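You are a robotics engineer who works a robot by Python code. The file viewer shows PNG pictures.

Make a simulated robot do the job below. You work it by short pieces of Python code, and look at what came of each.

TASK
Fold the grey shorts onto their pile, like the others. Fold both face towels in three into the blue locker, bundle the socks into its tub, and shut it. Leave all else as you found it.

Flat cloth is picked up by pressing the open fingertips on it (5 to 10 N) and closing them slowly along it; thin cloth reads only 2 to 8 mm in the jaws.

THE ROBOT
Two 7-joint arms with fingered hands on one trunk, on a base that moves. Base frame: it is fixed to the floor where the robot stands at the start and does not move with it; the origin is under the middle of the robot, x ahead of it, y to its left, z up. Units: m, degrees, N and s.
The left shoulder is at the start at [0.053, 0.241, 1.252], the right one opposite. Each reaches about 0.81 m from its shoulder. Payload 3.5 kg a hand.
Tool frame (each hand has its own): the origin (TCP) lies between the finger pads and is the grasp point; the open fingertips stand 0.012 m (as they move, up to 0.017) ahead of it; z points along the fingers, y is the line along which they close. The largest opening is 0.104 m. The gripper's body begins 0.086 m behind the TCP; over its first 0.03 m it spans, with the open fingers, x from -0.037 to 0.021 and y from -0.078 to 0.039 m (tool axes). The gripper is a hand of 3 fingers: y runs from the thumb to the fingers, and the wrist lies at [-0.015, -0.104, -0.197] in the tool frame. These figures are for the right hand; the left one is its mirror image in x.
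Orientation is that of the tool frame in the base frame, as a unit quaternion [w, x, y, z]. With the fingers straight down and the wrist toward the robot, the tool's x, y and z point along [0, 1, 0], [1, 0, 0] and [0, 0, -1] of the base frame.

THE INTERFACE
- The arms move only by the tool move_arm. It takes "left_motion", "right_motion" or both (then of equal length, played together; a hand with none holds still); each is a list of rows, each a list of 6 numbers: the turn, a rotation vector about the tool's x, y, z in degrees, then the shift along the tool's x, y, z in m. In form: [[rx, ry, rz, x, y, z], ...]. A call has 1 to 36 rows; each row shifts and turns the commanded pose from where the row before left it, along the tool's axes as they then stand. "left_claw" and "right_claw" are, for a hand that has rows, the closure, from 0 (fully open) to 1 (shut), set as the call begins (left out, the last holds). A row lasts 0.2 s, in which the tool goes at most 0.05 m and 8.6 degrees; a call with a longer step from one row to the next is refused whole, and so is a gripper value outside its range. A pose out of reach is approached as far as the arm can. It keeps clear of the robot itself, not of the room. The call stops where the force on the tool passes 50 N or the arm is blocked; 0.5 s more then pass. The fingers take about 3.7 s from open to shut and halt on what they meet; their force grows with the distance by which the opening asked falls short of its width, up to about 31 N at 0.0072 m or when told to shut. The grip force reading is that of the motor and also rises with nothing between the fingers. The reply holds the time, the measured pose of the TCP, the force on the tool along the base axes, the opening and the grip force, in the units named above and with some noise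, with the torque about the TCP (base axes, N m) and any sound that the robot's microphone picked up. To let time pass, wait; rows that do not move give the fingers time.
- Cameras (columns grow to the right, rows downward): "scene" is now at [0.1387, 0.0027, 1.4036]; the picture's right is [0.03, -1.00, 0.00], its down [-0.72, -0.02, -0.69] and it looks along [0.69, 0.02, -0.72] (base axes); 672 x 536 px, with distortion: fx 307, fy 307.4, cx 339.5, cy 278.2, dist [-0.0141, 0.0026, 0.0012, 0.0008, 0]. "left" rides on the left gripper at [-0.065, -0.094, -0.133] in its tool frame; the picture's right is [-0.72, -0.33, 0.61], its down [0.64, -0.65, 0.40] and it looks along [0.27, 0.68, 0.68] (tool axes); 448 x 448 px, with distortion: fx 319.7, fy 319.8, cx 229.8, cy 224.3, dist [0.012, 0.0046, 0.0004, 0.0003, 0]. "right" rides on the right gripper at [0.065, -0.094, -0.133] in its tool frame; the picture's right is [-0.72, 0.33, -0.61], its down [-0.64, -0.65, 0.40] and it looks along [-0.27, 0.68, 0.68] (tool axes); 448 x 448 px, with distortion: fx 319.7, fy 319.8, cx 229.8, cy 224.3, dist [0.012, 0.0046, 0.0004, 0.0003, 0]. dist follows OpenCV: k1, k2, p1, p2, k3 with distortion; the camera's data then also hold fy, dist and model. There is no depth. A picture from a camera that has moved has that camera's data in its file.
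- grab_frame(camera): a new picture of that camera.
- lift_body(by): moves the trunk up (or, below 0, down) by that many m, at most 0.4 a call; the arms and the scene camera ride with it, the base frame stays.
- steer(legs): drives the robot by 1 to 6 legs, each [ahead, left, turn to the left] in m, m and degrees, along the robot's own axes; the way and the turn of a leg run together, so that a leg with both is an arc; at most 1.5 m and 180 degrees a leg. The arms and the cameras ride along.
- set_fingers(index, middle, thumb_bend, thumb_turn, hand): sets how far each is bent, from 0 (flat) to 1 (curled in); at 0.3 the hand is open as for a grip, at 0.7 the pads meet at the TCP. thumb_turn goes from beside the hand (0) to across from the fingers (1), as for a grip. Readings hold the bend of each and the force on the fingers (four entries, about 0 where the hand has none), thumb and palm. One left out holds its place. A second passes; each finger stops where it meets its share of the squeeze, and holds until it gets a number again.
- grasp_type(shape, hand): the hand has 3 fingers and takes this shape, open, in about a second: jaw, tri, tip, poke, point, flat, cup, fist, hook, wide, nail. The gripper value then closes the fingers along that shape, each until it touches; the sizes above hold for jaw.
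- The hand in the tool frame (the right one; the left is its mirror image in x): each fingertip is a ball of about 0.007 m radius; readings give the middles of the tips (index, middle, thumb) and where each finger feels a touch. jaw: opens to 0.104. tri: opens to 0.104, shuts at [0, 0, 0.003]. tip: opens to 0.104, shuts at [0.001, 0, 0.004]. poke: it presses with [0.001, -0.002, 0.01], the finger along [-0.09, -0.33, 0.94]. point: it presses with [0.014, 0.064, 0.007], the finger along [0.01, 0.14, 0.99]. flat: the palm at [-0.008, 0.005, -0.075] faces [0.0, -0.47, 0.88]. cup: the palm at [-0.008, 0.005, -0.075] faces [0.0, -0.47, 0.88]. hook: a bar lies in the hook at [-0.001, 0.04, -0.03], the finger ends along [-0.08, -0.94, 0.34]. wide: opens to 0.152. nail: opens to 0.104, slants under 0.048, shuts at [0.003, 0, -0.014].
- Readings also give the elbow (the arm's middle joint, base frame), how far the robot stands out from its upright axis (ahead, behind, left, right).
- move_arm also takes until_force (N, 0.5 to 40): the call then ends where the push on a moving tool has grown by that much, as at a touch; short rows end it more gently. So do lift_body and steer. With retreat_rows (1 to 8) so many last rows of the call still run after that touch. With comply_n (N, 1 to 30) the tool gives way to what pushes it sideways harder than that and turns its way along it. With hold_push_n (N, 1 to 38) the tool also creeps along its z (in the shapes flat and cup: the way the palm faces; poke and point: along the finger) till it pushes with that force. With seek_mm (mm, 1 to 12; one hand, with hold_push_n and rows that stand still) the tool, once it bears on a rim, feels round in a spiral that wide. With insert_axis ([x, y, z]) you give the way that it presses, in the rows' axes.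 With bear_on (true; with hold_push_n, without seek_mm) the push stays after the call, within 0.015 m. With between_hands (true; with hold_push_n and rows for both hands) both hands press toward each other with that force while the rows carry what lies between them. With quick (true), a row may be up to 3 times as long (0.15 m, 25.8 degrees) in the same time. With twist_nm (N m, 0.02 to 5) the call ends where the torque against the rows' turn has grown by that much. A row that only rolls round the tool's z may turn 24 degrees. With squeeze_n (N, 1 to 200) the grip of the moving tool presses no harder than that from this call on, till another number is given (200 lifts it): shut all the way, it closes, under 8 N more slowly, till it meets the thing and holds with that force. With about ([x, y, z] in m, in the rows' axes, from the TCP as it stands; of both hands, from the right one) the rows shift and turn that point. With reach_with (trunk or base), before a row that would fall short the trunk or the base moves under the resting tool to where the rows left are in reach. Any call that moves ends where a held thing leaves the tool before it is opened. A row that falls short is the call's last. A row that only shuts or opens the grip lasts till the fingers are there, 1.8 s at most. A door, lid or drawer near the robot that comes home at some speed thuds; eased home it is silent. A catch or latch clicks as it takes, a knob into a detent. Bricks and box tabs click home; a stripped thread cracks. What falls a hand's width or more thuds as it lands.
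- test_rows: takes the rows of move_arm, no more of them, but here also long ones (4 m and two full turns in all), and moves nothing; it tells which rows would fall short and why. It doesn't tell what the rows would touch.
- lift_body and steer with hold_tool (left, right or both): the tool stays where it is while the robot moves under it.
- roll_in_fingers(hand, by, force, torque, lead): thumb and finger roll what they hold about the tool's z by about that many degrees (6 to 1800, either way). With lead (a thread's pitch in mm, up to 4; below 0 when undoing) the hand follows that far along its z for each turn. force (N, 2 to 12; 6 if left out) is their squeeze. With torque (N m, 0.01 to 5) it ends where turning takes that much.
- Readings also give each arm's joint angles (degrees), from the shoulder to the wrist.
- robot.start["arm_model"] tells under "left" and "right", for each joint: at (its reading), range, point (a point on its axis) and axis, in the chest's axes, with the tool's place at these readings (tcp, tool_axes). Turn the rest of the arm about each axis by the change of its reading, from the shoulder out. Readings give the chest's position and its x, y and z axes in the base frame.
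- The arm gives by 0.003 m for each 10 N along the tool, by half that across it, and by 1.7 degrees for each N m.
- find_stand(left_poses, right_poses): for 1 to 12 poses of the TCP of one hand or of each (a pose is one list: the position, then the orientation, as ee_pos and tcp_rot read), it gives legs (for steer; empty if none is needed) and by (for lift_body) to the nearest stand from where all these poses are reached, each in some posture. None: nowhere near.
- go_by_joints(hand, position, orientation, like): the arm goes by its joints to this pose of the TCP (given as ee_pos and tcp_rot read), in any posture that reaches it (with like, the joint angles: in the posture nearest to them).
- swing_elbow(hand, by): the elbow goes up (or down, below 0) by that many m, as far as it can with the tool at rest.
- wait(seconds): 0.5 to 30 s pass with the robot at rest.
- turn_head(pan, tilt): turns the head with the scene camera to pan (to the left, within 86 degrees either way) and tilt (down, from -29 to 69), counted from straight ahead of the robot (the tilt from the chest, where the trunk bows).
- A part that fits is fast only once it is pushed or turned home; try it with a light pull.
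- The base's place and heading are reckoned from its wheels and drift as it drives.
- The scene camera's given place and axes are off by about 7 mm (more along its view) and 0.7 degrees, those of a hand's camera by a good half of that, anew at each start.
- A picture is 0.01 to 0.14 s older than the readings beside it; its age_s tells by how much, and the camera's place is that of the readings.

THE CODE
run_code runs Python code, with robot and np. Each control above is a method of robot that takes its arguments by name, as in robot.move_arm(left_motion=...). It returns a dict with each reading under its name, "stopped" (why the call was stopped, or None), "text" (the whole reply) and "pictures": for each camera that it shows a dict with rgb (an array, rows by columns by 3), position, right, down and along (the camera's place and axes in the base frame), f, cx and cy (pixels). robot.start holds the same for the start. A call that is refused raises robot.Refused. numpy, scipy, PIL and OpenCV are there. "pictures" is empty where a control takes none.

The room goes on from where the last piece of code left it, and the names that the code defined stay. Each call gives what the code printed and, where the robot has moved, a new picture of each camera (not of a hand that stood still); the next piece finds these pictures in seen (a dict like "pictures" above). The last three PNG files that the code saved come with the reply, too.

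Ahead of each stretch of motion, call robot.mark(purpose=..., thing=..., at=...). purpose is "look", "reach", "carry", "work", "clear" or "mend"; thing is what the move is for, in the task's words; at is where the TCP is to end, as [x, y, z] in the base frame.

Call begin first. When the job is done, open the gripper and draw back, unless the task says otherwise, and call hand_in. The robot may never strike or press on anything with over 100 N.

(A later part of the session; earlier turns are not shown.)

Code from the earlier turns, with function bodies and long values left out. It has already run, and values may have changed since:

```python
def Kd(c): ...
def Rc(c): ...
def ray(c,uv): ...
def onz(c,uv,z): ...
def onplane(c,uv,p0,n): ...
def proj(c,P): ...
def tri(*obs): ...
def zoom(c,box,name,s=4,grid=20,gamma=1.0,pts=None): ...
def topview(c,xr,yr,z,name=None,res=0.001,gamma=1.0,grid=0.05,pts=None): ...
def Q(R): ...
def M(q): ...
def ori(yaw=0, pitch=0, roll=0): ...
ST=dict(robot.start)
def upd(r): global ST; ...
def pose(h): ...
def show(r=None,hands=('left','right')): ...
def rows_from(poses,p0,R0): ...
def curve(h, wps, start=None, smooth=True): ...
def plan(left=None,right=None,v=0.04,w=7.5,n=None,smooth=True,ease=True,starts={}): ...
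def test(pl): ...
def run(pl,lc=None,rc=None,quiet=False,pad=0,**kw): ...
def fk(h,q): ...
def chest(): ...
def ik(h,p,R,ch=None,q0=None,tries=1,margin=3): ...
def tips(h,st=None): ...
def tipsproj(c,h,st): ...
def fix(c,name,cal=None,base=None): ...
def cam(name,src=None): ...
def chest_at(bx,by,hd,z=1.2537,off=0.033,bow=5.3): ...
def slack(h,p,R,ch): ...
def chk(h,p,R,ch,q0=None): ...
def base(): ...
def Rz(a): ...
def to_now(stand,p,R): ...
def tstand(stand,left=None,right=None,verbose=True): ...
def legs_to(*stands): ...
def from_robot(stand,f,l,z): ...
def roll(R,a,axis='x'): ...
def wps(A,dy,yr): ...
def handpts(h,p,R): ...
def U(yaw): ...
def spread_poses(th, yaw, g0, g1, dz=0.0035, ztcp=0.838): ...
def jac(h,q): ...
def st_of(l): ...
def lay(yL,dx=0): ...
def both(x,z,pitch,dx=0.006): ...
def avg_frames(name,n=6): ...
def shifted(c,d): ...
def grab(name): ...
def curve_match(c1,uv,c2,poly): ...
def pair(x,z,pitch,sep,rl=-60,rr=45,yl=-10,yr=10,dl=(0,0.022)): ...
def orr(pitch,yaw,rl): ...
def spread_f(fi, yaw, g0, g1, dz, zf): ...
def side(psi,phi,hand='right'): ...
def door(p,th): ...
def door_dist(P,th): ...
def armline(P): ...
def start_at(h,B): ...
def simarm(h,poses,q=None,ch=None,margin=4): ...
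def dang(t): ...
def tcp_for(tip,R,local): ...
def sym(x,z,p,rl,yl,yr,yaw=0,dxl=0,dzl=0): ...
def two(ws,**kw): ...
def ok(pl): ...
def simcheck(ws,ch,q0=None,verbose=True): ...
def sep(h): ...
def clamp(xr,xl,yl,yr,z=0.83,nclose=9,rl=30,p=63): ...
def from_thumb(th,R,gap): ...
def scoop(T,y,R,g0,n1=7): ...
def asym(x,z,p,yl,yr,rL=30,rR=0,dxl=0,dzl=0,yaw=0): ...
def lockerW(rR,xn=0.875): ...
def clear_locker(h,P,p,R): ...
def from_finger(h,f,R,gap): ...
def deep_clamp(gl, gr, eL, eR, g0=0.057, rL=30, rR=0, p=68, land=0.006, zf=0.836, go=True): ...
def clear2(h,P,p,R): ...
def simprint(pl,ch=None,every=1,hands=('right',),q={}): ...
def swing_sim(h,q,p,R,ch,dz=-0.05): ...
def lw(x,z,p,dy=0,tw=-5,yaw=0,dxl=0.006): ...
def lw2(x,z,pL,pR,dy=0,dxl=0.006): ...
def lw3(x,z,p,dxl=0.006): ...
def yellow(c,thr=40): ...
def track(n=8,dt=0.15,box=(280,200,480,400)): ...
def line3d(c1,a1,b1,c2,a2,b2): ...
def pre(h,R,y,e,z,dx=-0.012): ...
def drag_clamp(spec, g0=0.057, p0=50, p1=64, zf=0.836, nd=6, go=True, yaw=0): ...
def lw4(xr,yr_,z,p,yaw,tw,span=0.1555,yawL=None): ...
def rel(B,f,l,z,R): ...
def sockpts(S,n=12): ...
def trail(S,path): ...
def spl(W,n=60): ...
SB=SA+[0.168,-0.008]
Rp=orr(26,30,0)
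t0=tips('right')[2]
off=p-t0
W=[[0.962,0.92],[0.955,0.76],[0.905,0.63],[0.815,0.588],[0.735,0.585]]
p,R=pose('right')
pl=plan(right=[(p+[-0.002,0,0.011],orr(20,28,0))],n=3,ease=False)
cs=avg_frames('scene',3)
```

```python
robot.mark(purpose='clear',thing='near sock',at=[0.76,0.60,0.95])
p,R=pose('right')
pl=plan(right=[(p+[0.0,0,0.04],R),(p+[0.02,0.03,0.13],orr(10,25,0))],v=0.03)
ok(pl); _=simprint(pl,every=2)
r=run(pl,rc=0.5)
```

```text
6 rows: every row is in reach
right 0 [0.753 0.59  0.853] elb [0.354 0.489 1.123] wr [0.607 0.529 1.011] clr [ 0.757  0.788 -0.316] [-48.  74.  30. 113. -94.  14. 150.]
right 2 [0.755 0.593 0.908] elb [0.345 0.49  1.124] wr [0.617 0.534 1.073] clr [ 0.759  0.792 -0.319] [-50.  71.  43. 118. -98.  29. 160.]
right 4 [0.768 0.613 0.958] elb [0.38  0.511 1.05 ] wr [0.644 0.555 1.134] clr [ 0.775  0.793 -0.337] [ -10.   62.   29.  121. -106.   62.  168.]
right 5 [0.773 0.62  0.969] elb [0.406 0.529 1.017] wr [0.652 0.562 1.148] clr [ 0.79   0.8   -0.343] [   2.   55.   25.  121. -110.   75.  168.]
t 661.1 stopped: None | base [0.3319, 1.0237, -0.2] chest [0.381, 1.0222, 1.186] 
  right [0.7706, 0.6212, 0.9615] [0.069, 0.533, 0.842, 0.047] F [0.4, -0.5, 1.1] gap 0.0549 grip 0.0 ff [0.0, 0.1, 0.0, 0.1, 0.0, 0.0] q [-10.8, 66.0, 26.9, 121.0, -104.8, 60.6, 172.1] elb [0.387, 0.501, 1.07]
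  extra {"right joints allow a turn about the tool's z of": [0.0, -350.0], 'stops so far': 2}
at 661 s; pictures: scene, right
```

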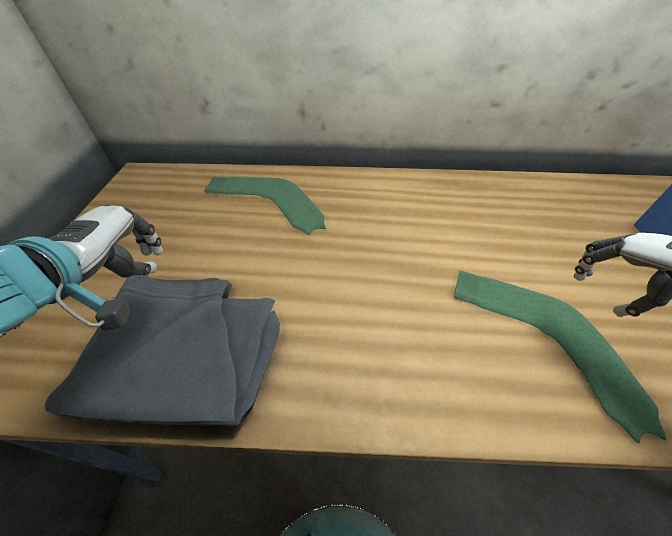

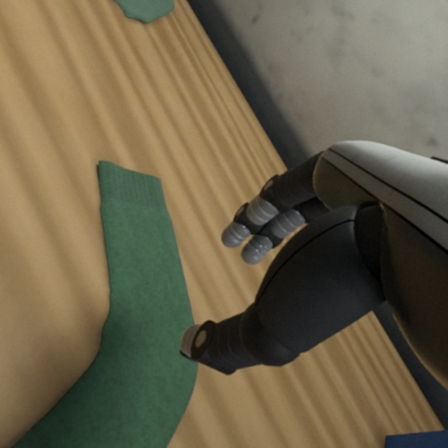

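```python
robot.mark(purpose='reach',thing='far sock',at=[1.105,1.095,0.84])
r=upd(robot.lift_body(by=-0.025)); show(r)
RpL=orr(30,-20,0)
thL=np.array(ST['left_fingertips'][2]); print(thL)
tg=np.array([1.098,1.096,0.8325])-RpL@thL
print(tg,slack('left',tg,RpL,chest()))
pl=plan(left=[(tg+[-0.09,0.06,0.075],orr(29,-15,0)),(tg+[-0.004,0,0.012],RpL),(tg,RpL)],v=0.03,w=6)
_=simprint(pl,every=3,hands=('left',))
if ok(pl):
    run(pl,pad=3)
    cs=avg_frames('scene',3); topview(cs,(0.5,1.35),(0.4,1.5),0.824,'t.png')
    print(tips('left').round(4))
```

```text
t 662.1 stopped: None | base [0.3318, 1.0237, -0.2] chest [0.3886, 1.022, 1.1613] 
  left [0.8112, 1.2911, 0.9712] [0.151, 0.693, 0.689, 0.15] F [0.1, 0.1, -0.7] gap 0.0087 grip 0.2 ff [0.0, 0.0, 0.0, 0.0, 0.0, 0.0] q [21.5, 53.8, -13.5, 143.9, 19.9, -78.4, 48.3] elb [0.475, 1.502, 0.984]
  right [0.7701, 0.6213, 0.9368] [0.066, 0.533, 0.842, 0.046] F [0.4, -0.4, 0.8] gap 0.0549 grip 0.1 ff [0.1, 0.0, 0.1, 0.1, 0.1, 0.0] q [1.9, 51.9, 27.4, 122.2, -110.3, 76.9, 166.8] elb [0.409, 0.536, 0.98]
  extra {'stops so far': 2}
[ 0.0002 -0.0129  0.0033]
[1.1068 1.0914 0.8414] 0.5666768451774491
left 0 [0.823 1.283 0.971] elb [0.488 1.493 0.978] wr [0.646 1.301 1.106] clr [ 1.518  1.458 -1.011] [ 25.  52. -17. 142.  19. -79.  47.]
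left 3 [0.892 1.237 0.961] elb [0.548 1.444 0.959] wr [0.713 1.262 1.092] clr [ 1.518  1.419 -1.04 ] [ 38.  40. -29. 127.  14. -75.  39.]
left 6 [0.96  1.191 0.939] elb [0.59  1.398 0.956] wr [0.78  1.224 1.068] clr [ 1.518  1.382 -1.048] [ 47.  30. -37. 109.  10. -66.  34.]
left 9 [1.026 1.145 0.913] elb [0.628 1.348 0.966] wr [0.845 1.187 1.038] clr [ 1.518  1.345 -1.025] [ 54.  20. -42.  88.   8. -53.  29.]
left 12 [1.085 1.099 0.875] elb [0.661 1.282 0.991] wr [0.906 1.146 1.   ] clr [ 1.508  1.305 -0.982] [ 62.   8. -46.  59.   7. -37.  26.]
left 14 [1.107 1.091 0.841] elb [0.673 1.248 1.009] wr [0.928 1.141 0.966] clr [ 1.472  1.3   -0.948] [ 66.   1. -47.  39.   7. -24.  24.]
15 rows: every row is in reach
t 665.9 stopped: None | base [0.3318, 1.0237, -0.2] chest [0.3887, 1.022, 1.1613] 
  left [1.1064, 1.0905, 0.8401] [0.149, 0.792, 0.554, 0.211] F [-1.2, 0.4, 1.8] gap 0.009 grip 0.0 ff [0.0, 0.0, 0.0, 0.1, 0.0, 0.0] q [65.9, 0.8, -45.1, 38.6, 6.9, -23.5, 22.2] elb [0.672, 1.246, 1.007]
  extra {'left_mean force': [-0.75, 0.41, 1.31], 'right_mean force': [0.64, -0.6, 0.94], "left joints allow a turn about the tool's z of": [0.0, -40.0], 'stops so far': 2}
[[1.1159 1.0808 0.8415]
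 [1.1216 1.0969 0.8439]
 [1.0984 1.0948 0.8319]]
at 666 s; pictures: scene, right, left, t.png
```

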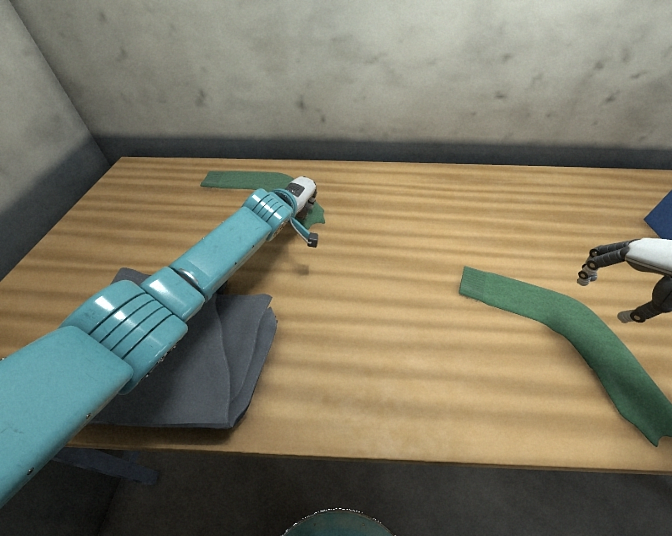

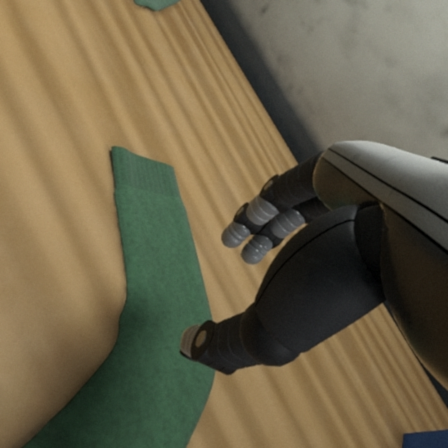

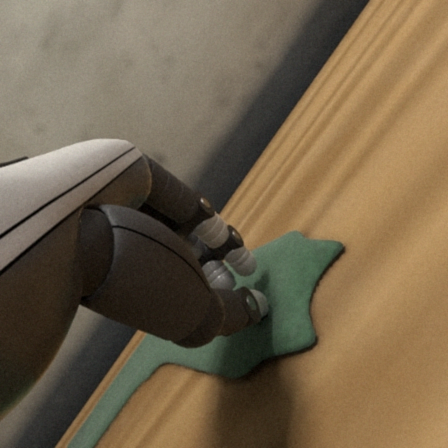

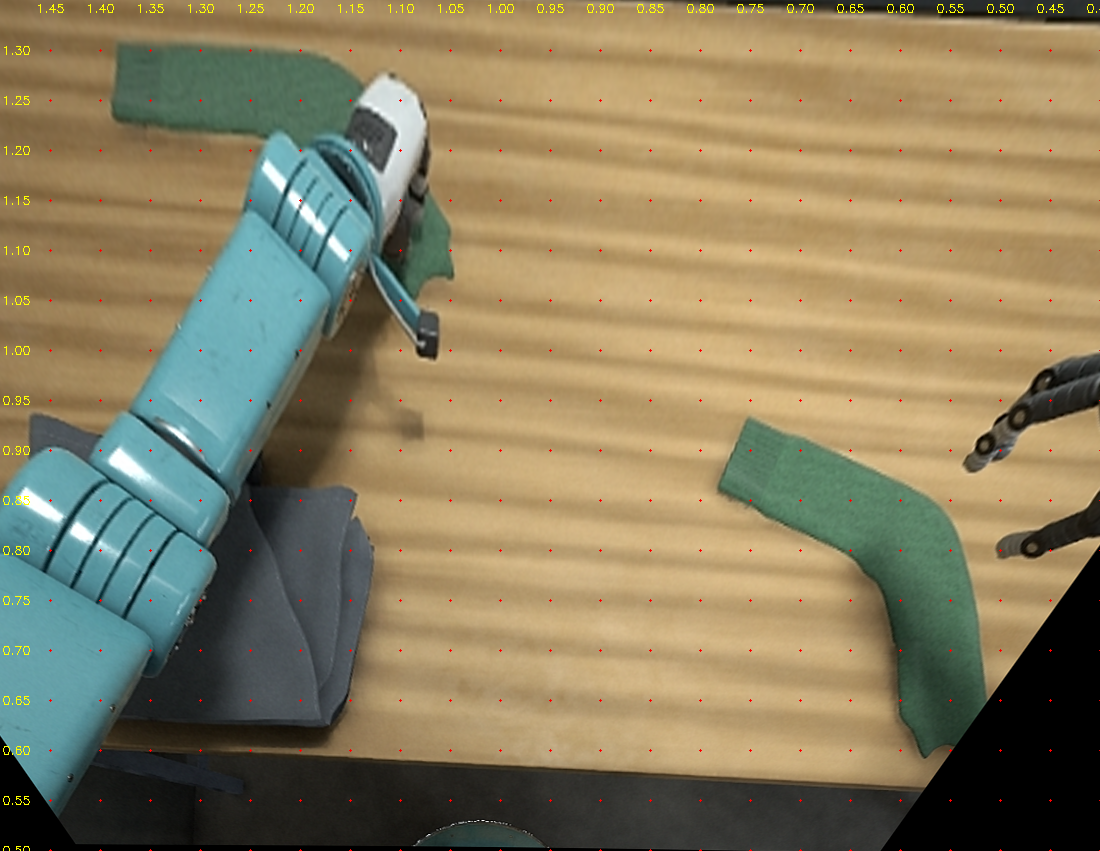

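```python
p,R=pose('left'); t0=tips('left')[2]
def at_thumb(w,z,R): return (np.r_[w,z]-R@thL,R)
WB=[at_thumb([1.09,1.089],t0[2]-0.0015,RpL),at_thumb([0.96,0.99],t0[2]-0.002,orr(26,-18,0)),at_thumb([0.825,0.895],t0[2]-0.002,orr(20,-15,0))]
pl=plan(left=WB,v=0.025)
_=simprint(pl,every=2,hands=('left',)); ok(pl)
o=trail(SB,spl([[1.098,1.095],[0.96,0.99],[0.825,0.895]])); print(round(o[-1][0]),o[-1][1].round(3).tolist())
```

```text
left 0 [1.097 1.083 0.839] elb [0.665 1.248 0.997] wr [0.918 1.133 0.964] clr [ 1.474  1.292 -0.948] [ 63.   1. -44.  44.   3. -26.  24.]
left 2 [1.059 1.053 0.839] elb [0.645 1.25  0.968] wr [0.882 1.102 0.967] clr [ 1.453  1.261 -0.95 ] [ 57.   2. -43.  58.  -3. -37.  29.]
left 4 [1.021 1.024 0.838] elb [0.627 1.244 0.948] wr [0.846 1.072 0.97 ] clr [ 1.446  1.231 -0.919] [ 52.   0. -44.  68.  -8. -45.  32.]
left 6 [0.983 0.995 0.838] elb [0.609 1.233 0.932] wr [0.81  1.042 0.973] clr [ 1.404  1.201 -0.878] [ 47.  -2. -45.  76. -13. -53.  34.]
left 8 [0.944 0.967 0.838] elb [0.592 1.217 0.921] wr [0.775 1.013 0.977] clr [ 1.355  1.171 -0.859] [ 44.  -4. -47.  81. -17. -59.  36.]
left 10 [0.905 0.939 0.838] elb [0.575 1.199 0.913] wr [0.739 0.983 0.982] clr [ 1.302  1.142 -0.807] [ 40.  -8. -50.  85. -21. -65.  38.]
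left 12 [0.865 0.912 0.837] elb [0.558 1.18  0.907] wr [0.704 0.954 0.986] clr [ 1.246  1.112 -0.751] [ 37. -11. -53.  87. -25. -71.  40.]
left 14 [0.836 0.891 0.837] elb [0.544 1.164 0.905] wr [0.677 0.933 0.989] clr [ 1.159  1.091 -0.666] [ 34. -14. -56.  88. -28. -75.  42.]
15 rows: every row is in reach
-8 [[1.033, 1.159], [0.988, 0.965], [0.787, 0.879]]
at 666 s; pictures: scene
```

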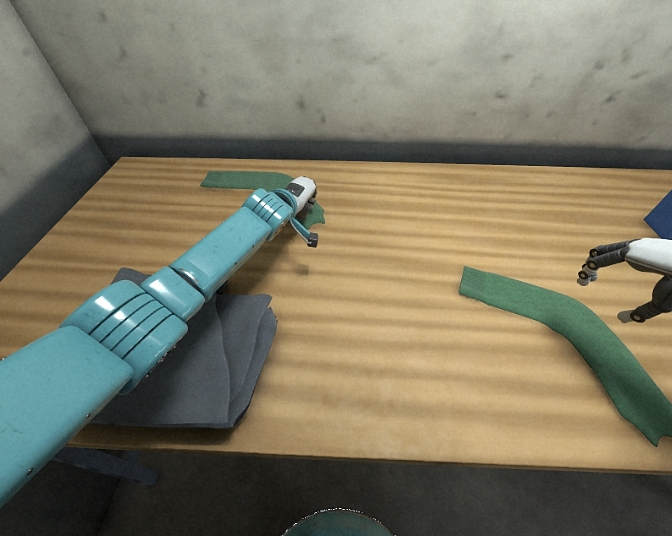

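```python
def swing_up(h,q,p,R,ch,dz):
    q=np.array(q,float); cp,cR=ch; zs=(cp+cR@jac(h,q)[3][3])[2]
    for it in range(400):
        J,tp,Rt,Pp=jac(h,q); n=np.linalg.svd(J)[2][-1]
        z0=(cp+cR@Pp[3])[2]
        if z0-zs>=dz: break
        z1=(cp+cR@jac(h,q+n*0.5)[3][3])[2]; z2=(cp+cR@jac(h,q-n*0.5)[3][3])[2]
        q=q+n*(0.5 if z1>z2 else -0.5); q=simarm(h,[(p,R)],q=q,ch=ch)[0][0]
    return q
for dz in (0.03,0.05):
    q=swing_up('left',ST['left_joint angles'],p,R,chest(),dz); print(dz,q.round())
    _=simprint(pl,every=3,hands=('left',),q={'left':q})
```

```text
0.03 [ 75.   6. -77.  39.  11. -22.  52.]
left 0 [1.097 1.083 0.839] elb [0.685 1.271 1.032] wr [0.918 1.133 0.964] clr [ 1.5    1.292 -0.971] [ 74.   7. -76.  44.   8. -25.  54.]
left 3 [1.04  1.039 0.839] elb [0.673 1.287 1.011] wr [0.864 1.087 0.968] clr [ 1.511  1.246 -0.987] [ 69.  10. -75.  64.   2. -42.  58.]
left 6 [0.983 0.995 0.838] elb [0.664 1.28  0.995] wr [0.81  1.042 0.973] clr [ 1.505  1.201 -0.98 ] [ 66.   9. -76.  76.  -1. -55.  62.]
left 9 [0.924 0.953 0.838] elb [0.655 1.258 0.981] wr [0.757 0.998 0.979] clr [ 1.446  1.156 -0.958] [ 62.   5. -77.  83.  -4. -67.  64.]
left 12 [0.865 0.912 0.837] elb [0.643 1.227 0.969] wr [0.704 0.954 0.986] clr [ 1.296  1.112 -0.927] [ 59.  -1. -79.  87.  -6. -78.  66.]
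left 14 [0.836 0.891 0.837] elb [0.635 1.208 0.963] wr [0.677 0.933 0.989] clr [ 1.159  1.091 -0.869] [ 58.  -5. -80.  88.  -7. -83.  68.]
0.05 [ 81.   6. -95.  39.  12. -20.  68.]
left 0 [1.097 1.083 0.839] elb [0.694 1.273 1.055] wr [0.918 1.133 0.964] clr [ 1.501  1.292 -0.973] [ 80.   8. -94.  44.   9. -24.  70.]
left 3 [1.04  1.039 0.839] elb [0.69  1.291 1.048] wr [0.864 1.087 0.968] clr [ 1.514  1.246 -0.991] [ 78.  11. -93.  64.   6. -41.  74.]
left 6 [0.983 0.995 0.838] elb [0.687 1.285 1.039] wr [0.81  1.042 0.973] clr [ 1.51   1.201 -0.985] [ 77.  10. -93.  76.   5. -55.  76.]
left 9 [0.924 0.953 0.838] elb [0.684 1.263 1.03 ] wr [0.757 0.998 0.979] clr [ 1.494  1.156 -0.963] [ 75.   6. -93.  83.   5. -67.  78.]
left 12 [0.865 0.912 0.837] elb [0.676 1.231 1.019] wr [0.704 0.954 0.986] clr [ 1.455  1.112 -0.931] [ 72.  -0. -93.  87.   5. -78.  81.]
left 14 [0.836 0.891 0.837] elb [0.671 1.212 1.013] wr [0.677 0.933 0.989] clr [ 1.159  1.091 -0.912] [ 71.  -4. -94.  88.   5. -83.  82.]
at 666 s; pictures: none, as the robot has not moved
```

```python
robot.mark(purpose='carry',thing='far sock',at=[0.83,0.89,0.838])
r=upd(robot.swing_elbow(hand='left',by=0.05)); show(r,hands=('left',))
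pl=plan(left=WB[:2],v=0.025)
r=run(pl); print(tips('left').round(4))
cs=avg_frames('scene',3); topview(cs,(0.5,1.35),(0.4,1.5),0.824,'t.png')
```

```text
t 667.2 stopped: None | base [0.3318, 1.0237, -0.2] chest [0.3888, 1.022, 1.1609] 
  left [1.1065, 1.0907, 0.8403] [0.149, 0.792, 0.554, 0.211] F [0.0, 0.8, 1.8] gap 0.0092 grip 0.1 ff [0.1, 0.0, 0.0, 0.0, 0.0, 0.0] q [79.5, 6.4, -90.9, 38.8, 12.1, -20.9, 64.4] elb [0.694, 1.267, 1.053]
  extra {'stops so far': 2}
t 669.3 stopped: None | base [0.3318, 1.0237, -0.2] chest [0.3886, 1.0221, 1.1617] 
  left [0.9705, 0.9873, 0.8393] [0.13, 0.788, 0.574, 0.183] F [0.6, 1.2, 3.8] gap 0.0095 grip 0.1 ff [0.1, 0.0, 0.0, 0.1, 0.0, 0.0] q [74.0, 9.2, -89.4, 77.6, 3.6, -58.2, 73.5] elb [0.682, 1.281, 1.028]
  extra {"left joints allow a turn about the tool's z of": [50.0, -70.0], 'stops so far': 2}
[[0.9804 0.978  0.8402]
 [0.9856 0.9943 0.8419]
 [0.9614 0.991  0.8314]]
at 669 s; pictures: scene, left, t.png
```

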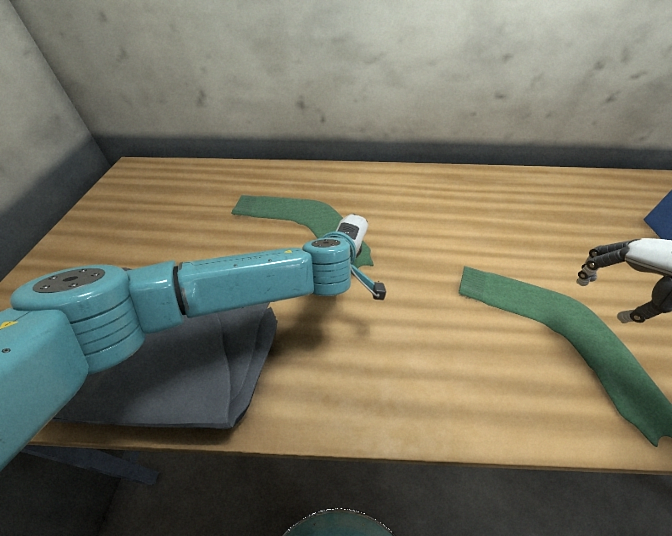

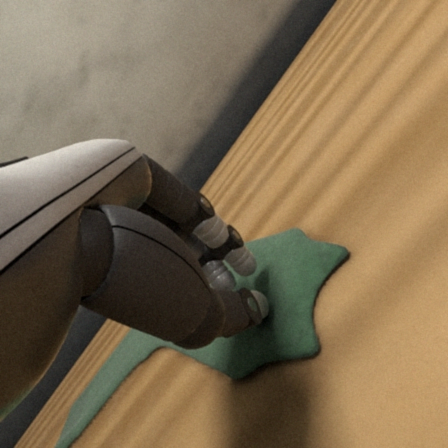

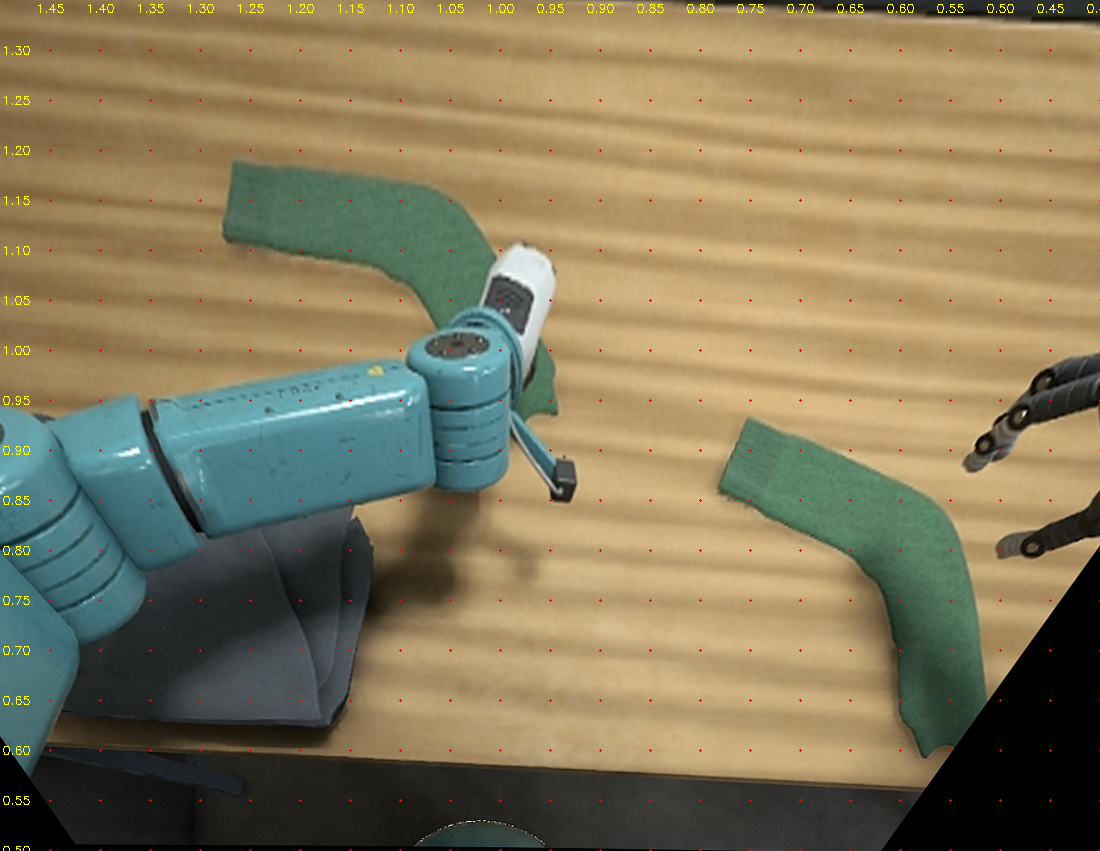

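```python
p,R=pose('left'); t0=tips('left')[2]
pl=plan(left=[at_thumb([0.80,0.888],t0[2]+0.0003,orr(20,-15,0))],v=0.025)
r=run(pl); print(tips('left').round(4))
if ST['left_elbow'][2]>0.97:
    robot.mark(purpose='reach',thing='far sock cuff',at=[1.0,1.11,0.835])
    p,R=pose('left')
    pl=plan(left=[(p+[0.002,0.002,0.02],R),(np.array([0.88,1.0,0.90]),orr(10,-15,0)),(np.array([0.975,1.125,0.895]),orr(0,-15,0))],v=0.035)
    if ok(pl): run(pl,lc=0.57)
cs=avg_frames('scene',3); topview(cs,(0.5,1.15),(0.5,1.3),0.824,'t.png',res=0.0008)
```

```text
t 671.5 stopped: None | base [0.3318, 1.0237, -0.2] chest [0.389, 1.0221, 1.1604] 
  left [0.8097, 0.884, 0.8389] [0.109, 0.781, 0.6, 0.137] F [1.1, 0.9, 3.1] gap 0.0095 grip 0.0 ff [0.0, 0.0, 0.0, 0.1, 0.0, 0.1] q [66.9, -5.1, -91.7, 91.5, 1.0, -87.6, 80.1] elb [0.66, 1.206, 0.995]
  extra {"left joints allow a turn about the tool's z of": [80.0, -50.0], 'stops so far': 2}
[[0.8201 0.8752 0.839 ]
 [0.8247 0.8917 0.8398]
 [0.7974 0.888  0.8314]]
11 rows: every row is in reach
t 674.7 stopped: None | base [0.3318, 1.0237, -0.2] chest [0.3891, 1.022, 1.1606] 
  left [0.9747, 1.1227, 0.8942] [-0.003, 0.793, 0.609, -0.002] F [0.1, 0.1, -1.1] gap 0.0428 grip 0.1 ff [0.0, 0.1, 0.0, 0.0, 0.1, 0.0] q [78.4, 23.9, -68.5, 79.0, 46.9, -68.3, 37.8] elb [0.681, 1.359, 1.064]
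  extra {"left joints allow a turn about the tool's z of": [70.0, -90.0], 'stops so far': 2}
at 675 s; pictures: scene, left, t.png
```

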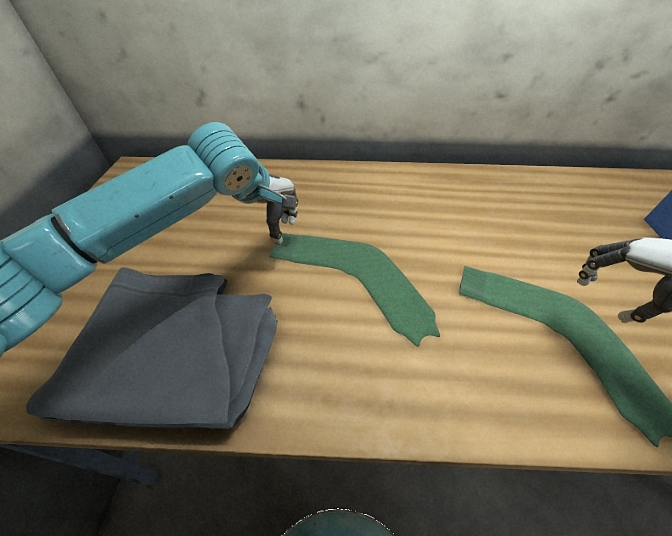

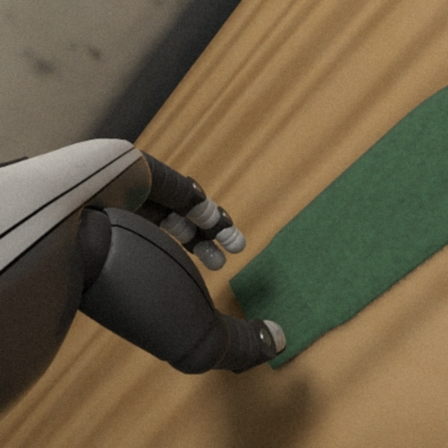

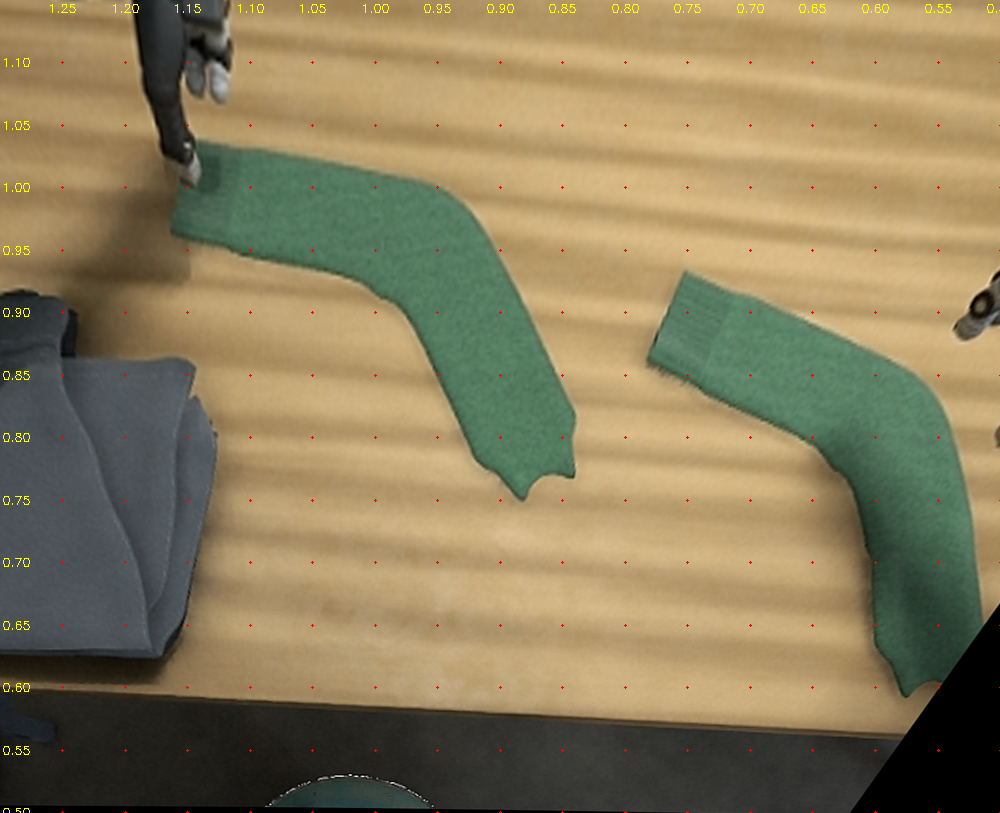

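```python
cl=grab('left'); print(onz(cl,(229,281),0.824).round(4),onz(cl,(277,368),0.824).round(4),onz(cl,(447,87),0.824).round(4),onz(cl,(447,245),0.824).round(4))
robot.mark(purpose='reach',thing='far sock toe',at=[0.812,0.886,0.835])
Rt=orr(0,25,0)
r=upd(robot.go_by_joints(hand='right',position=[0.795,0.865,0.915],orientation=list(Q(Rt)),like=[50,20,-45,100,50,-85,55])); show(r)
cs=avg_frames('scene',3); cr=grab('right')
zoom(cr,(0,100,448,448),'r.png',2)
topview(cr,(0.7,1.05),(0.75,1.2),0.824,'t.png',res=0.0006)
```

```text
[1.0403 1.1485 0.824 ] [0.9621 1.1615 0.824 ] [0.996  0.9457 0.824 ] [0.9329 1.0387 0.824 ]
t 679.2 stopped: None | base [0.3318, 1.0237, -0.2] chest [0.3889, 1.022, 1.1616] 
  left [0.975, 1.1225, 0.8936] [-0.002, 0.793, 0.609, -0.003] F [0.1, 0.0, -1.1] gap 0.0428 grip 0.0 ff [0.0, 0.1, 0.1, 0.1, 0.1, 0.1] q [78.3, 23.8, -68.5, 78.7, 46.8, -68.0, 37.8] elb [0.681, 1.359, 1.064]
  right [0.7952, 0.8651, 0.9151] [0.001, 0.538, 0.843, 0.003] F [0.2, -0.6, 0.9] gap 0.0549 grip 0.0 ff [0.1, 0.1, 0.0, 0.0, 0.0, 0.1] q [51.3, 44.1, -43.5, 128.9, 44.7, -86.0, 36.1] elb [0.576, 0.585, 1.001]
  extra {'stops so far': 2}
at 679 s; pictures: scene, right, r.png, t.png
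```

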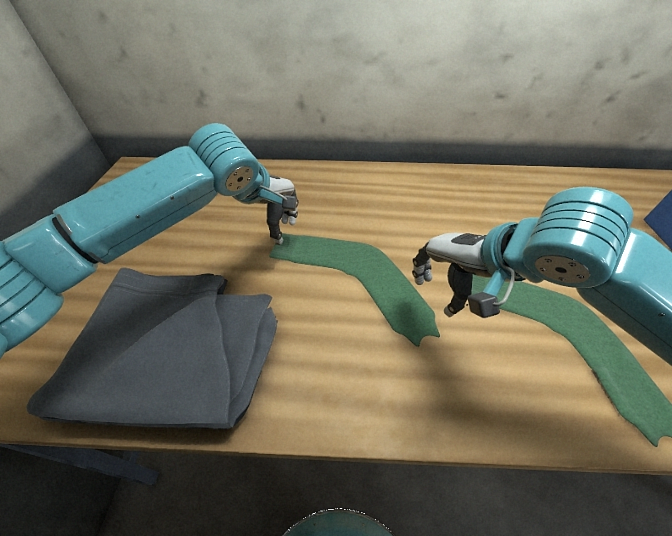

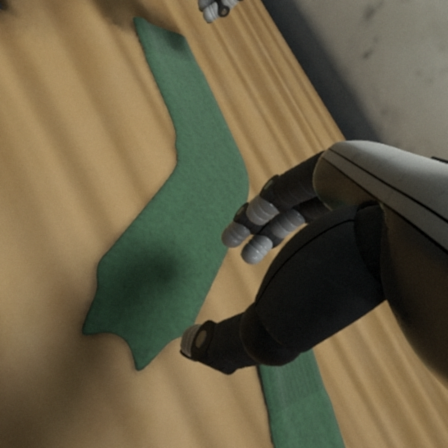

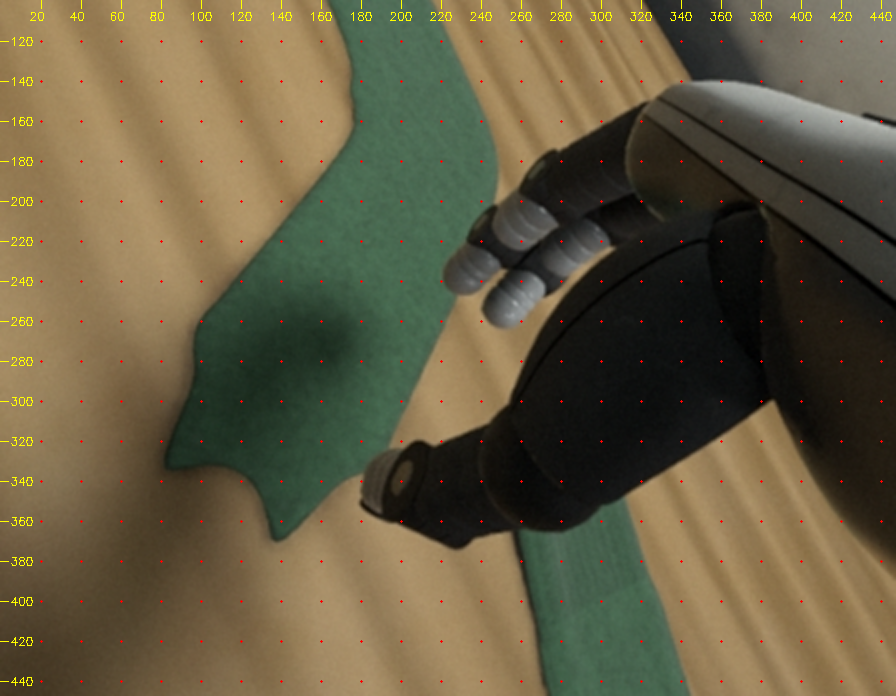

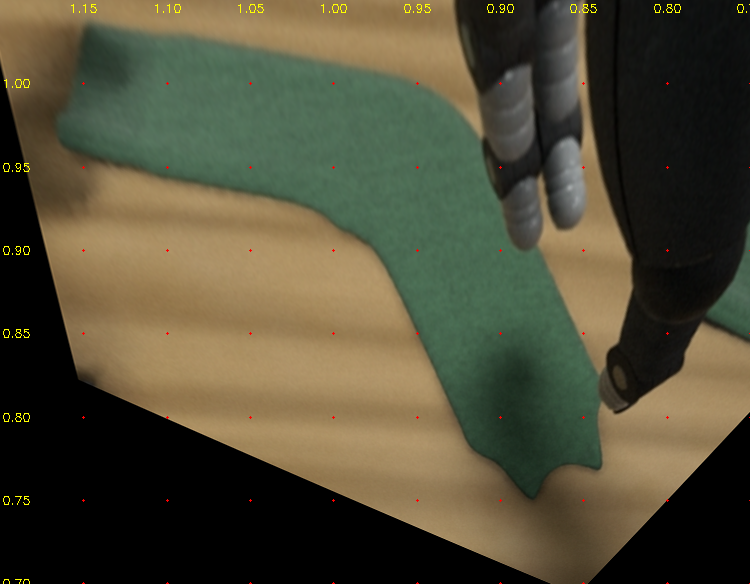

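```python
gL=np.array([0.9925,1.119,0.8325]); gR=np.array([0.813,0.886,0.8325]); RgL=orr(0,-13,0); RgR=orr(0,25,0)
F0={h:(np.array(ST[h+'_force']),np.array(ST[h+'_torque'])) for h in ('left','right')}
pl=plan(left=[(gL+[0,0,0.02],RgL),(gL,RgL)],right=[(gR+[0,0,0.02],RgR),(gR,RgR)],v=0.018)
if ok(pl):
    run(pl,lc=0.57,rc=0.54,pad=3)
    def load(h):
        p,R=pose(h); F=np.array(ST[h+'_force'])-F0[h][0]; T=np.array(ST[h+'_torque'])-F0[h][1]
        Ft=R.T@F; Tt=R.T@T
        print(h,'Fz',F[2].round(1),'load centre x,y (tool)',np.round([-Tt[1]/Ft[2],Tt[0]/Ft[2]],4),'tips z',tips(h)[:,2].round(4))
    load('left'); load('right')
```

```text
7 rows: every row is in reach
t 681.5 stopped: None | base [0.3318, 1.0237, -0.2] chest [0.3884, 1.0221, 1.1612] 
  left [0.9929, 1.1193, 0.8341] [0.003, 0.784, 0.62, 0.003] F [-0.3, 0.1, 1.7] gap 0.0428 grip 0.2 ff [0.0, 0.1, 0.1, 0.0, 0.1, 0.0] q [74.9, 19.8, -72.0, 68.7, 42.9, -58.7, 38.5] elb [0.68, 1.338, 1.044]
  right [0.8121, 0.886, 0.8334] [0.0, 0.536, 0.844, -0.002] F [0.0, -1.2, 4.9] gap 0.0479 grip 0.1 ff [0.1, 0.1, 0.1, 0.0, 0.0, 0.1] q [45.0, 39.3, -49.9, 118.9, 33.8, -75.8, 33.6] elb [0.566, 0.607, 0.967]
  extra {'left_mean force': [-0.09, -0.08, 1.03], 'right_mean force': [0.22, -1.0, 4.35], "left joints allow a turn about the tool's z of": [50.0, -70.0], "right joints allow a turn about the tool's z of": [60.0, -200.0], 'stops so far': 2}
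left Fz 2.8 load centre x,y (tool) [0.0249 0.0271] tips z [0.8305 0.8305 0.8308]
right Fz 4.0 load centre x,y (tool) [-0.0009  0.0079] tips z [0.83   0.829  0.8305]
at 682 s; pictures: scene, right, left
```

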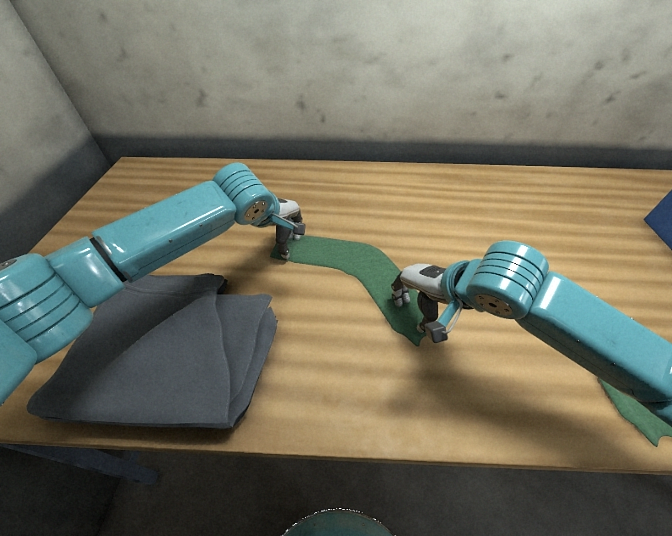

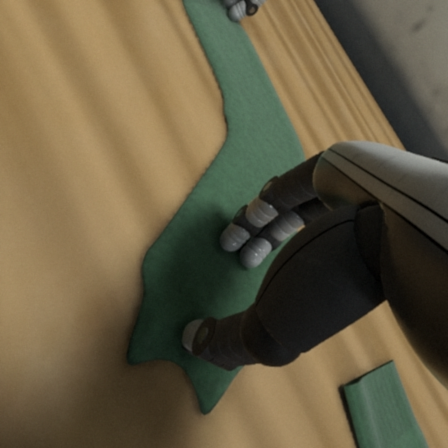

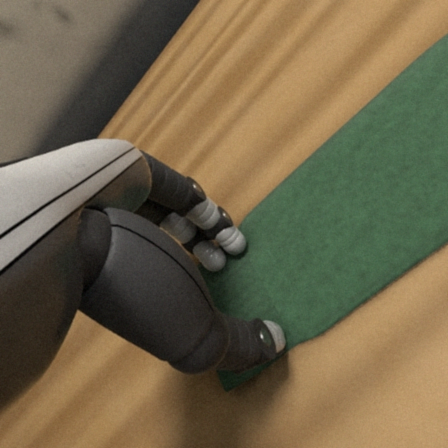

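```python
pL,RL=pose('left'); pR,RR=pose('right')
pl=plan(left=[(pL+[0,0,-0.0022],Rz(-13)@orr(0.8,0,0))],right=[(pR+[0,0,-0.001],RR)],n=1,ease=False)
run(pl,pad=3,quiet=True); load('left'); load('right')
r=upd(robot.move_arm(left_motion=[[0]*6]*12,right_motion=[[0]*6]*12,left_claw=1,right_claw=1,hold_push_n=6)); show(r)
print(sep('left'),ST['left_fingertips'],sep('right'),ST['right_fingertips'])
```

```text
left Fz 4.3 load centre x,y (tool) [-0.0093  0.0116] tips z [0.8304 0.8303 0.8303]
right Fz 4.1 load centre x,y (tool) [-0.0008  0.0131] tips z [0.8299 0.829  0.8304]
t 687.6 stopped: None | base [0.3318, 1.0237, -0.2] chest [0.3879, 1.022, 1.1612] 
  left [0.9928, 1.1182, 0.8339] [0.005, 0.782, 0.624, 0.003] F [-0.8, -0.7, 5.9] gap 0.0 grip 30.7 ff [0.0, 0.1, 0.0, 0.0, 0.0, 0.1] q [74.7, 19.7, -71.8, 68.8, 42.3, -58.7, 39.3] elb [0.679, 1.338, 1.043]
  right [0.8122, 0.886, 0.8335] [0.0, 0.536, 0.844, -0.002] F [0.7, 0.9, 5.7] gap 0.0 grip 31.1 ff [0.1, 0.0, 0.1, 0.0, 0.0, 0.1] q [45.0, 39.2, -49.9, 118.8, 33.9, -75.7, 33.4] elb [0.566, 0.607, 0.967]
  extra {'left_mean force': [-0.96, -0.7, 5.92], 'right_mean force': [0.55, -0.05, 5.65], "left joints allow a turn about the tool's z of": [60.0, -70.0], "right joints allow a turn about the tool's z of": [60.0, -200.0], 'stops so far': 2}
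[0.0107 0.012 ] [[-0.0062, 0.0017, 0.0044], [0.0088, 0.0012, 0.0027], [0.0001, -0.0069, 0.0045]] [0.0115 0.0132] [[0.0065, 0.0026, 0.0042], [-0.0118, 0.0013, 0.0025], [-0.0009, -0.0061, 0.0032]]
at 688 s; pictures: scene, right, left
```

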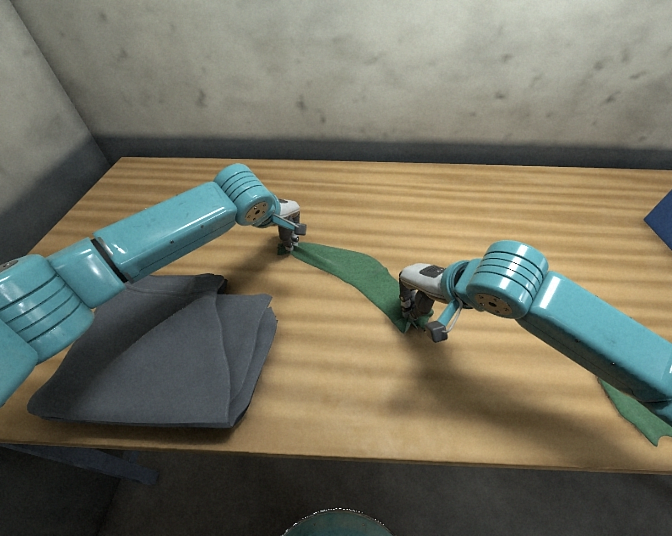

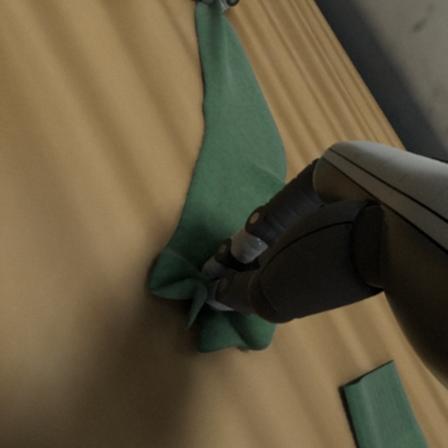

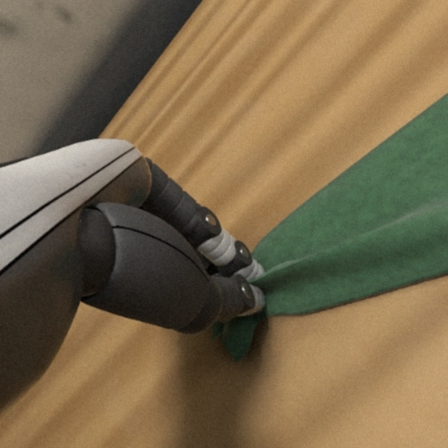

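```python
robot.mark(purpose='carry',thing='far sock',at=[0.68,0.565,0.84])
pl=plan(left=[(gL+[-0.006,-0.008,0.04],RgL),(np.array([0.975,1.085,0.965]),orr(0,-13,0))],right=[(gR+[0.004,0.004,0.04],RgR),(np.array([0.80,0.865,0.965]),orr(0,23,0))],v=0.022)
if ok(pl):
    run(pl,pad=2); print(sep('left'),sep('right'))
    cs=avg_frames('scene',3); zoom(cs,(220,130,500,360),'s.png',3,gamma=0.8)
```

```text
8 rows: every row is in reach
t 690.3 stopped: None | base [0.3318, 1.0237, -0.2] chest [0.389, 1.0221, 1.1612] 
  left [0.9754, 1.0854, 0.9597] [-0.002, 0.782, 0.624, 0.0] F [0.2, 0.4, -1.8] gap 0.0 grip 31.2 ff [0.0, 0.1, 0.0, 0.0, 0.1, 0.1] q [85.9, 18.0, -68.0, 77.5, 48.4, -76.3, 42.0] elb [0.699, 1.33, 1.099]
  right [0.8003, 0.8648, 0.9621] [0.0, 0.552, 0.834, 0.0] F [0.4, 0.1, 0.3] gap 0.0 grip 31.0 ff [0.1, 0.0, 0.0, 0.0, 0.0, 0.0] q [57.8, 41.0, -39.9, 128.7, 49.5, -94.9, 37.7] elb [0.601, 0.597, 1.015]
  extra {'left_mean force': [0.0, 0.35, -1.83], 'right_mean force': [0.16, 0.01, 0.57], "left joints allow a turn about the tool's z of": [70.0, -80.0], "right joints allow a turn about the tool's z of": [120.0, -210.0], 'stops so far': 2}
[0.0107 0.012 ] [0.0115 0.0132]
at 690 s; pictures: scene, right, left, s.png
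```

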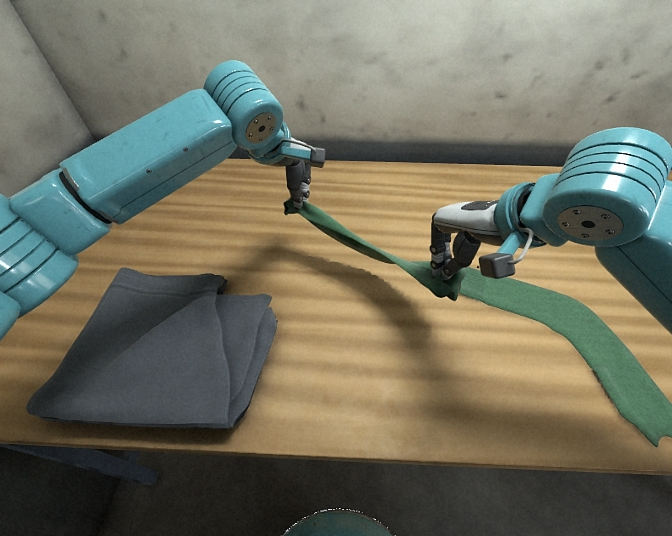

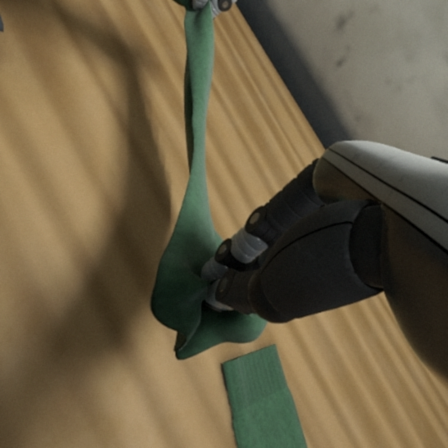

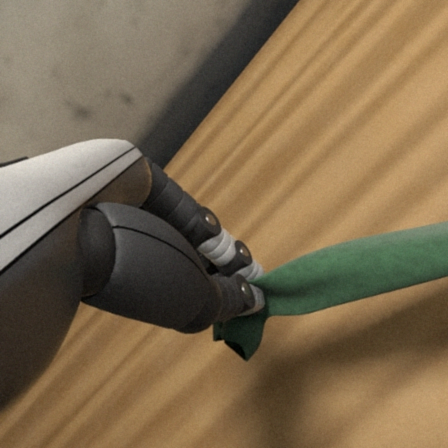

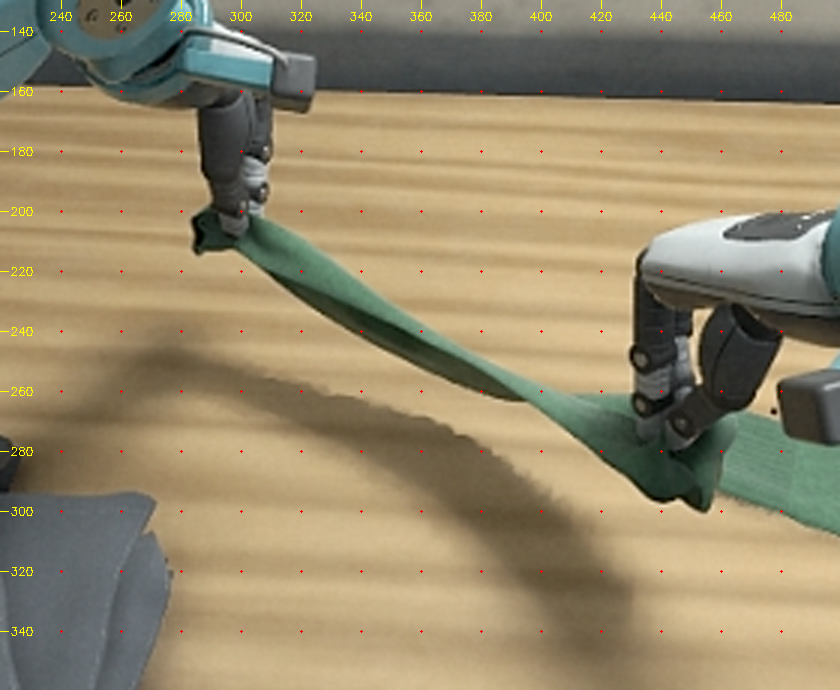

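```python
lg=legs_to((0.26,0.765,-12)); print(lg)
r=upd(robot.steer(legs=lg)); show(r); print(sep('left'),sep('right'))
cs=avg_frames('scene',3); cr=avg_frames('right',3); cl=avg_frames('left',3)
topview(cs,(0.5,1.05),(0.4,0.9),0.824,'t.png',res=0.0007)
topview(cr,(0.5,1.05),(0.4,0.9),0.824,'t2.png',res=0.0007)
topview(cl,(0.5,1.05),(0.4,0.9),0.824,'t3.png',res=0.0007)
```

```text
[[-0.044, -0.2653, -11.8]]
t 692.6 stopped: None | base [0.2608, 0.7666, -11.5] chest [0.3177, 0.7537, 1.1612] 
  left [0.9053, 0.6995, 0.9595] [-0.004, 0.842, 0.539, 0.001] F [-0.2, 0.0, -1.5] gap 0.0 grip 31.5 ff [0.0, 0.0, 0.0, 0.0, 0.0, 0.0] q [85.9, 18.1, -67.9, 77.4, 48.6, -76.2, 41.5] elb [0.682, 0.994, 1.099]
  right [0.6896, 0.5179, 0.9618] [-0.001, 0.633, 0.774, -0.001] F [-0.3, -0.3, 0.9] gap 0.0 grip 31.2 ff [0.0, 0.0, 0.0, 0.0, 0.0, 0.0] q [57.8, 41.0, -40.0, 128.7, 49.5, -94.9, 37.7] elb [0.441, 0.295, 1.014]
  extra {'stops so far': 2}
[0.0107 0.012 ] [0.0108 0.0123]
at 693 s; pictures: scene, right, left, t.png, t2.png, t3.png
```

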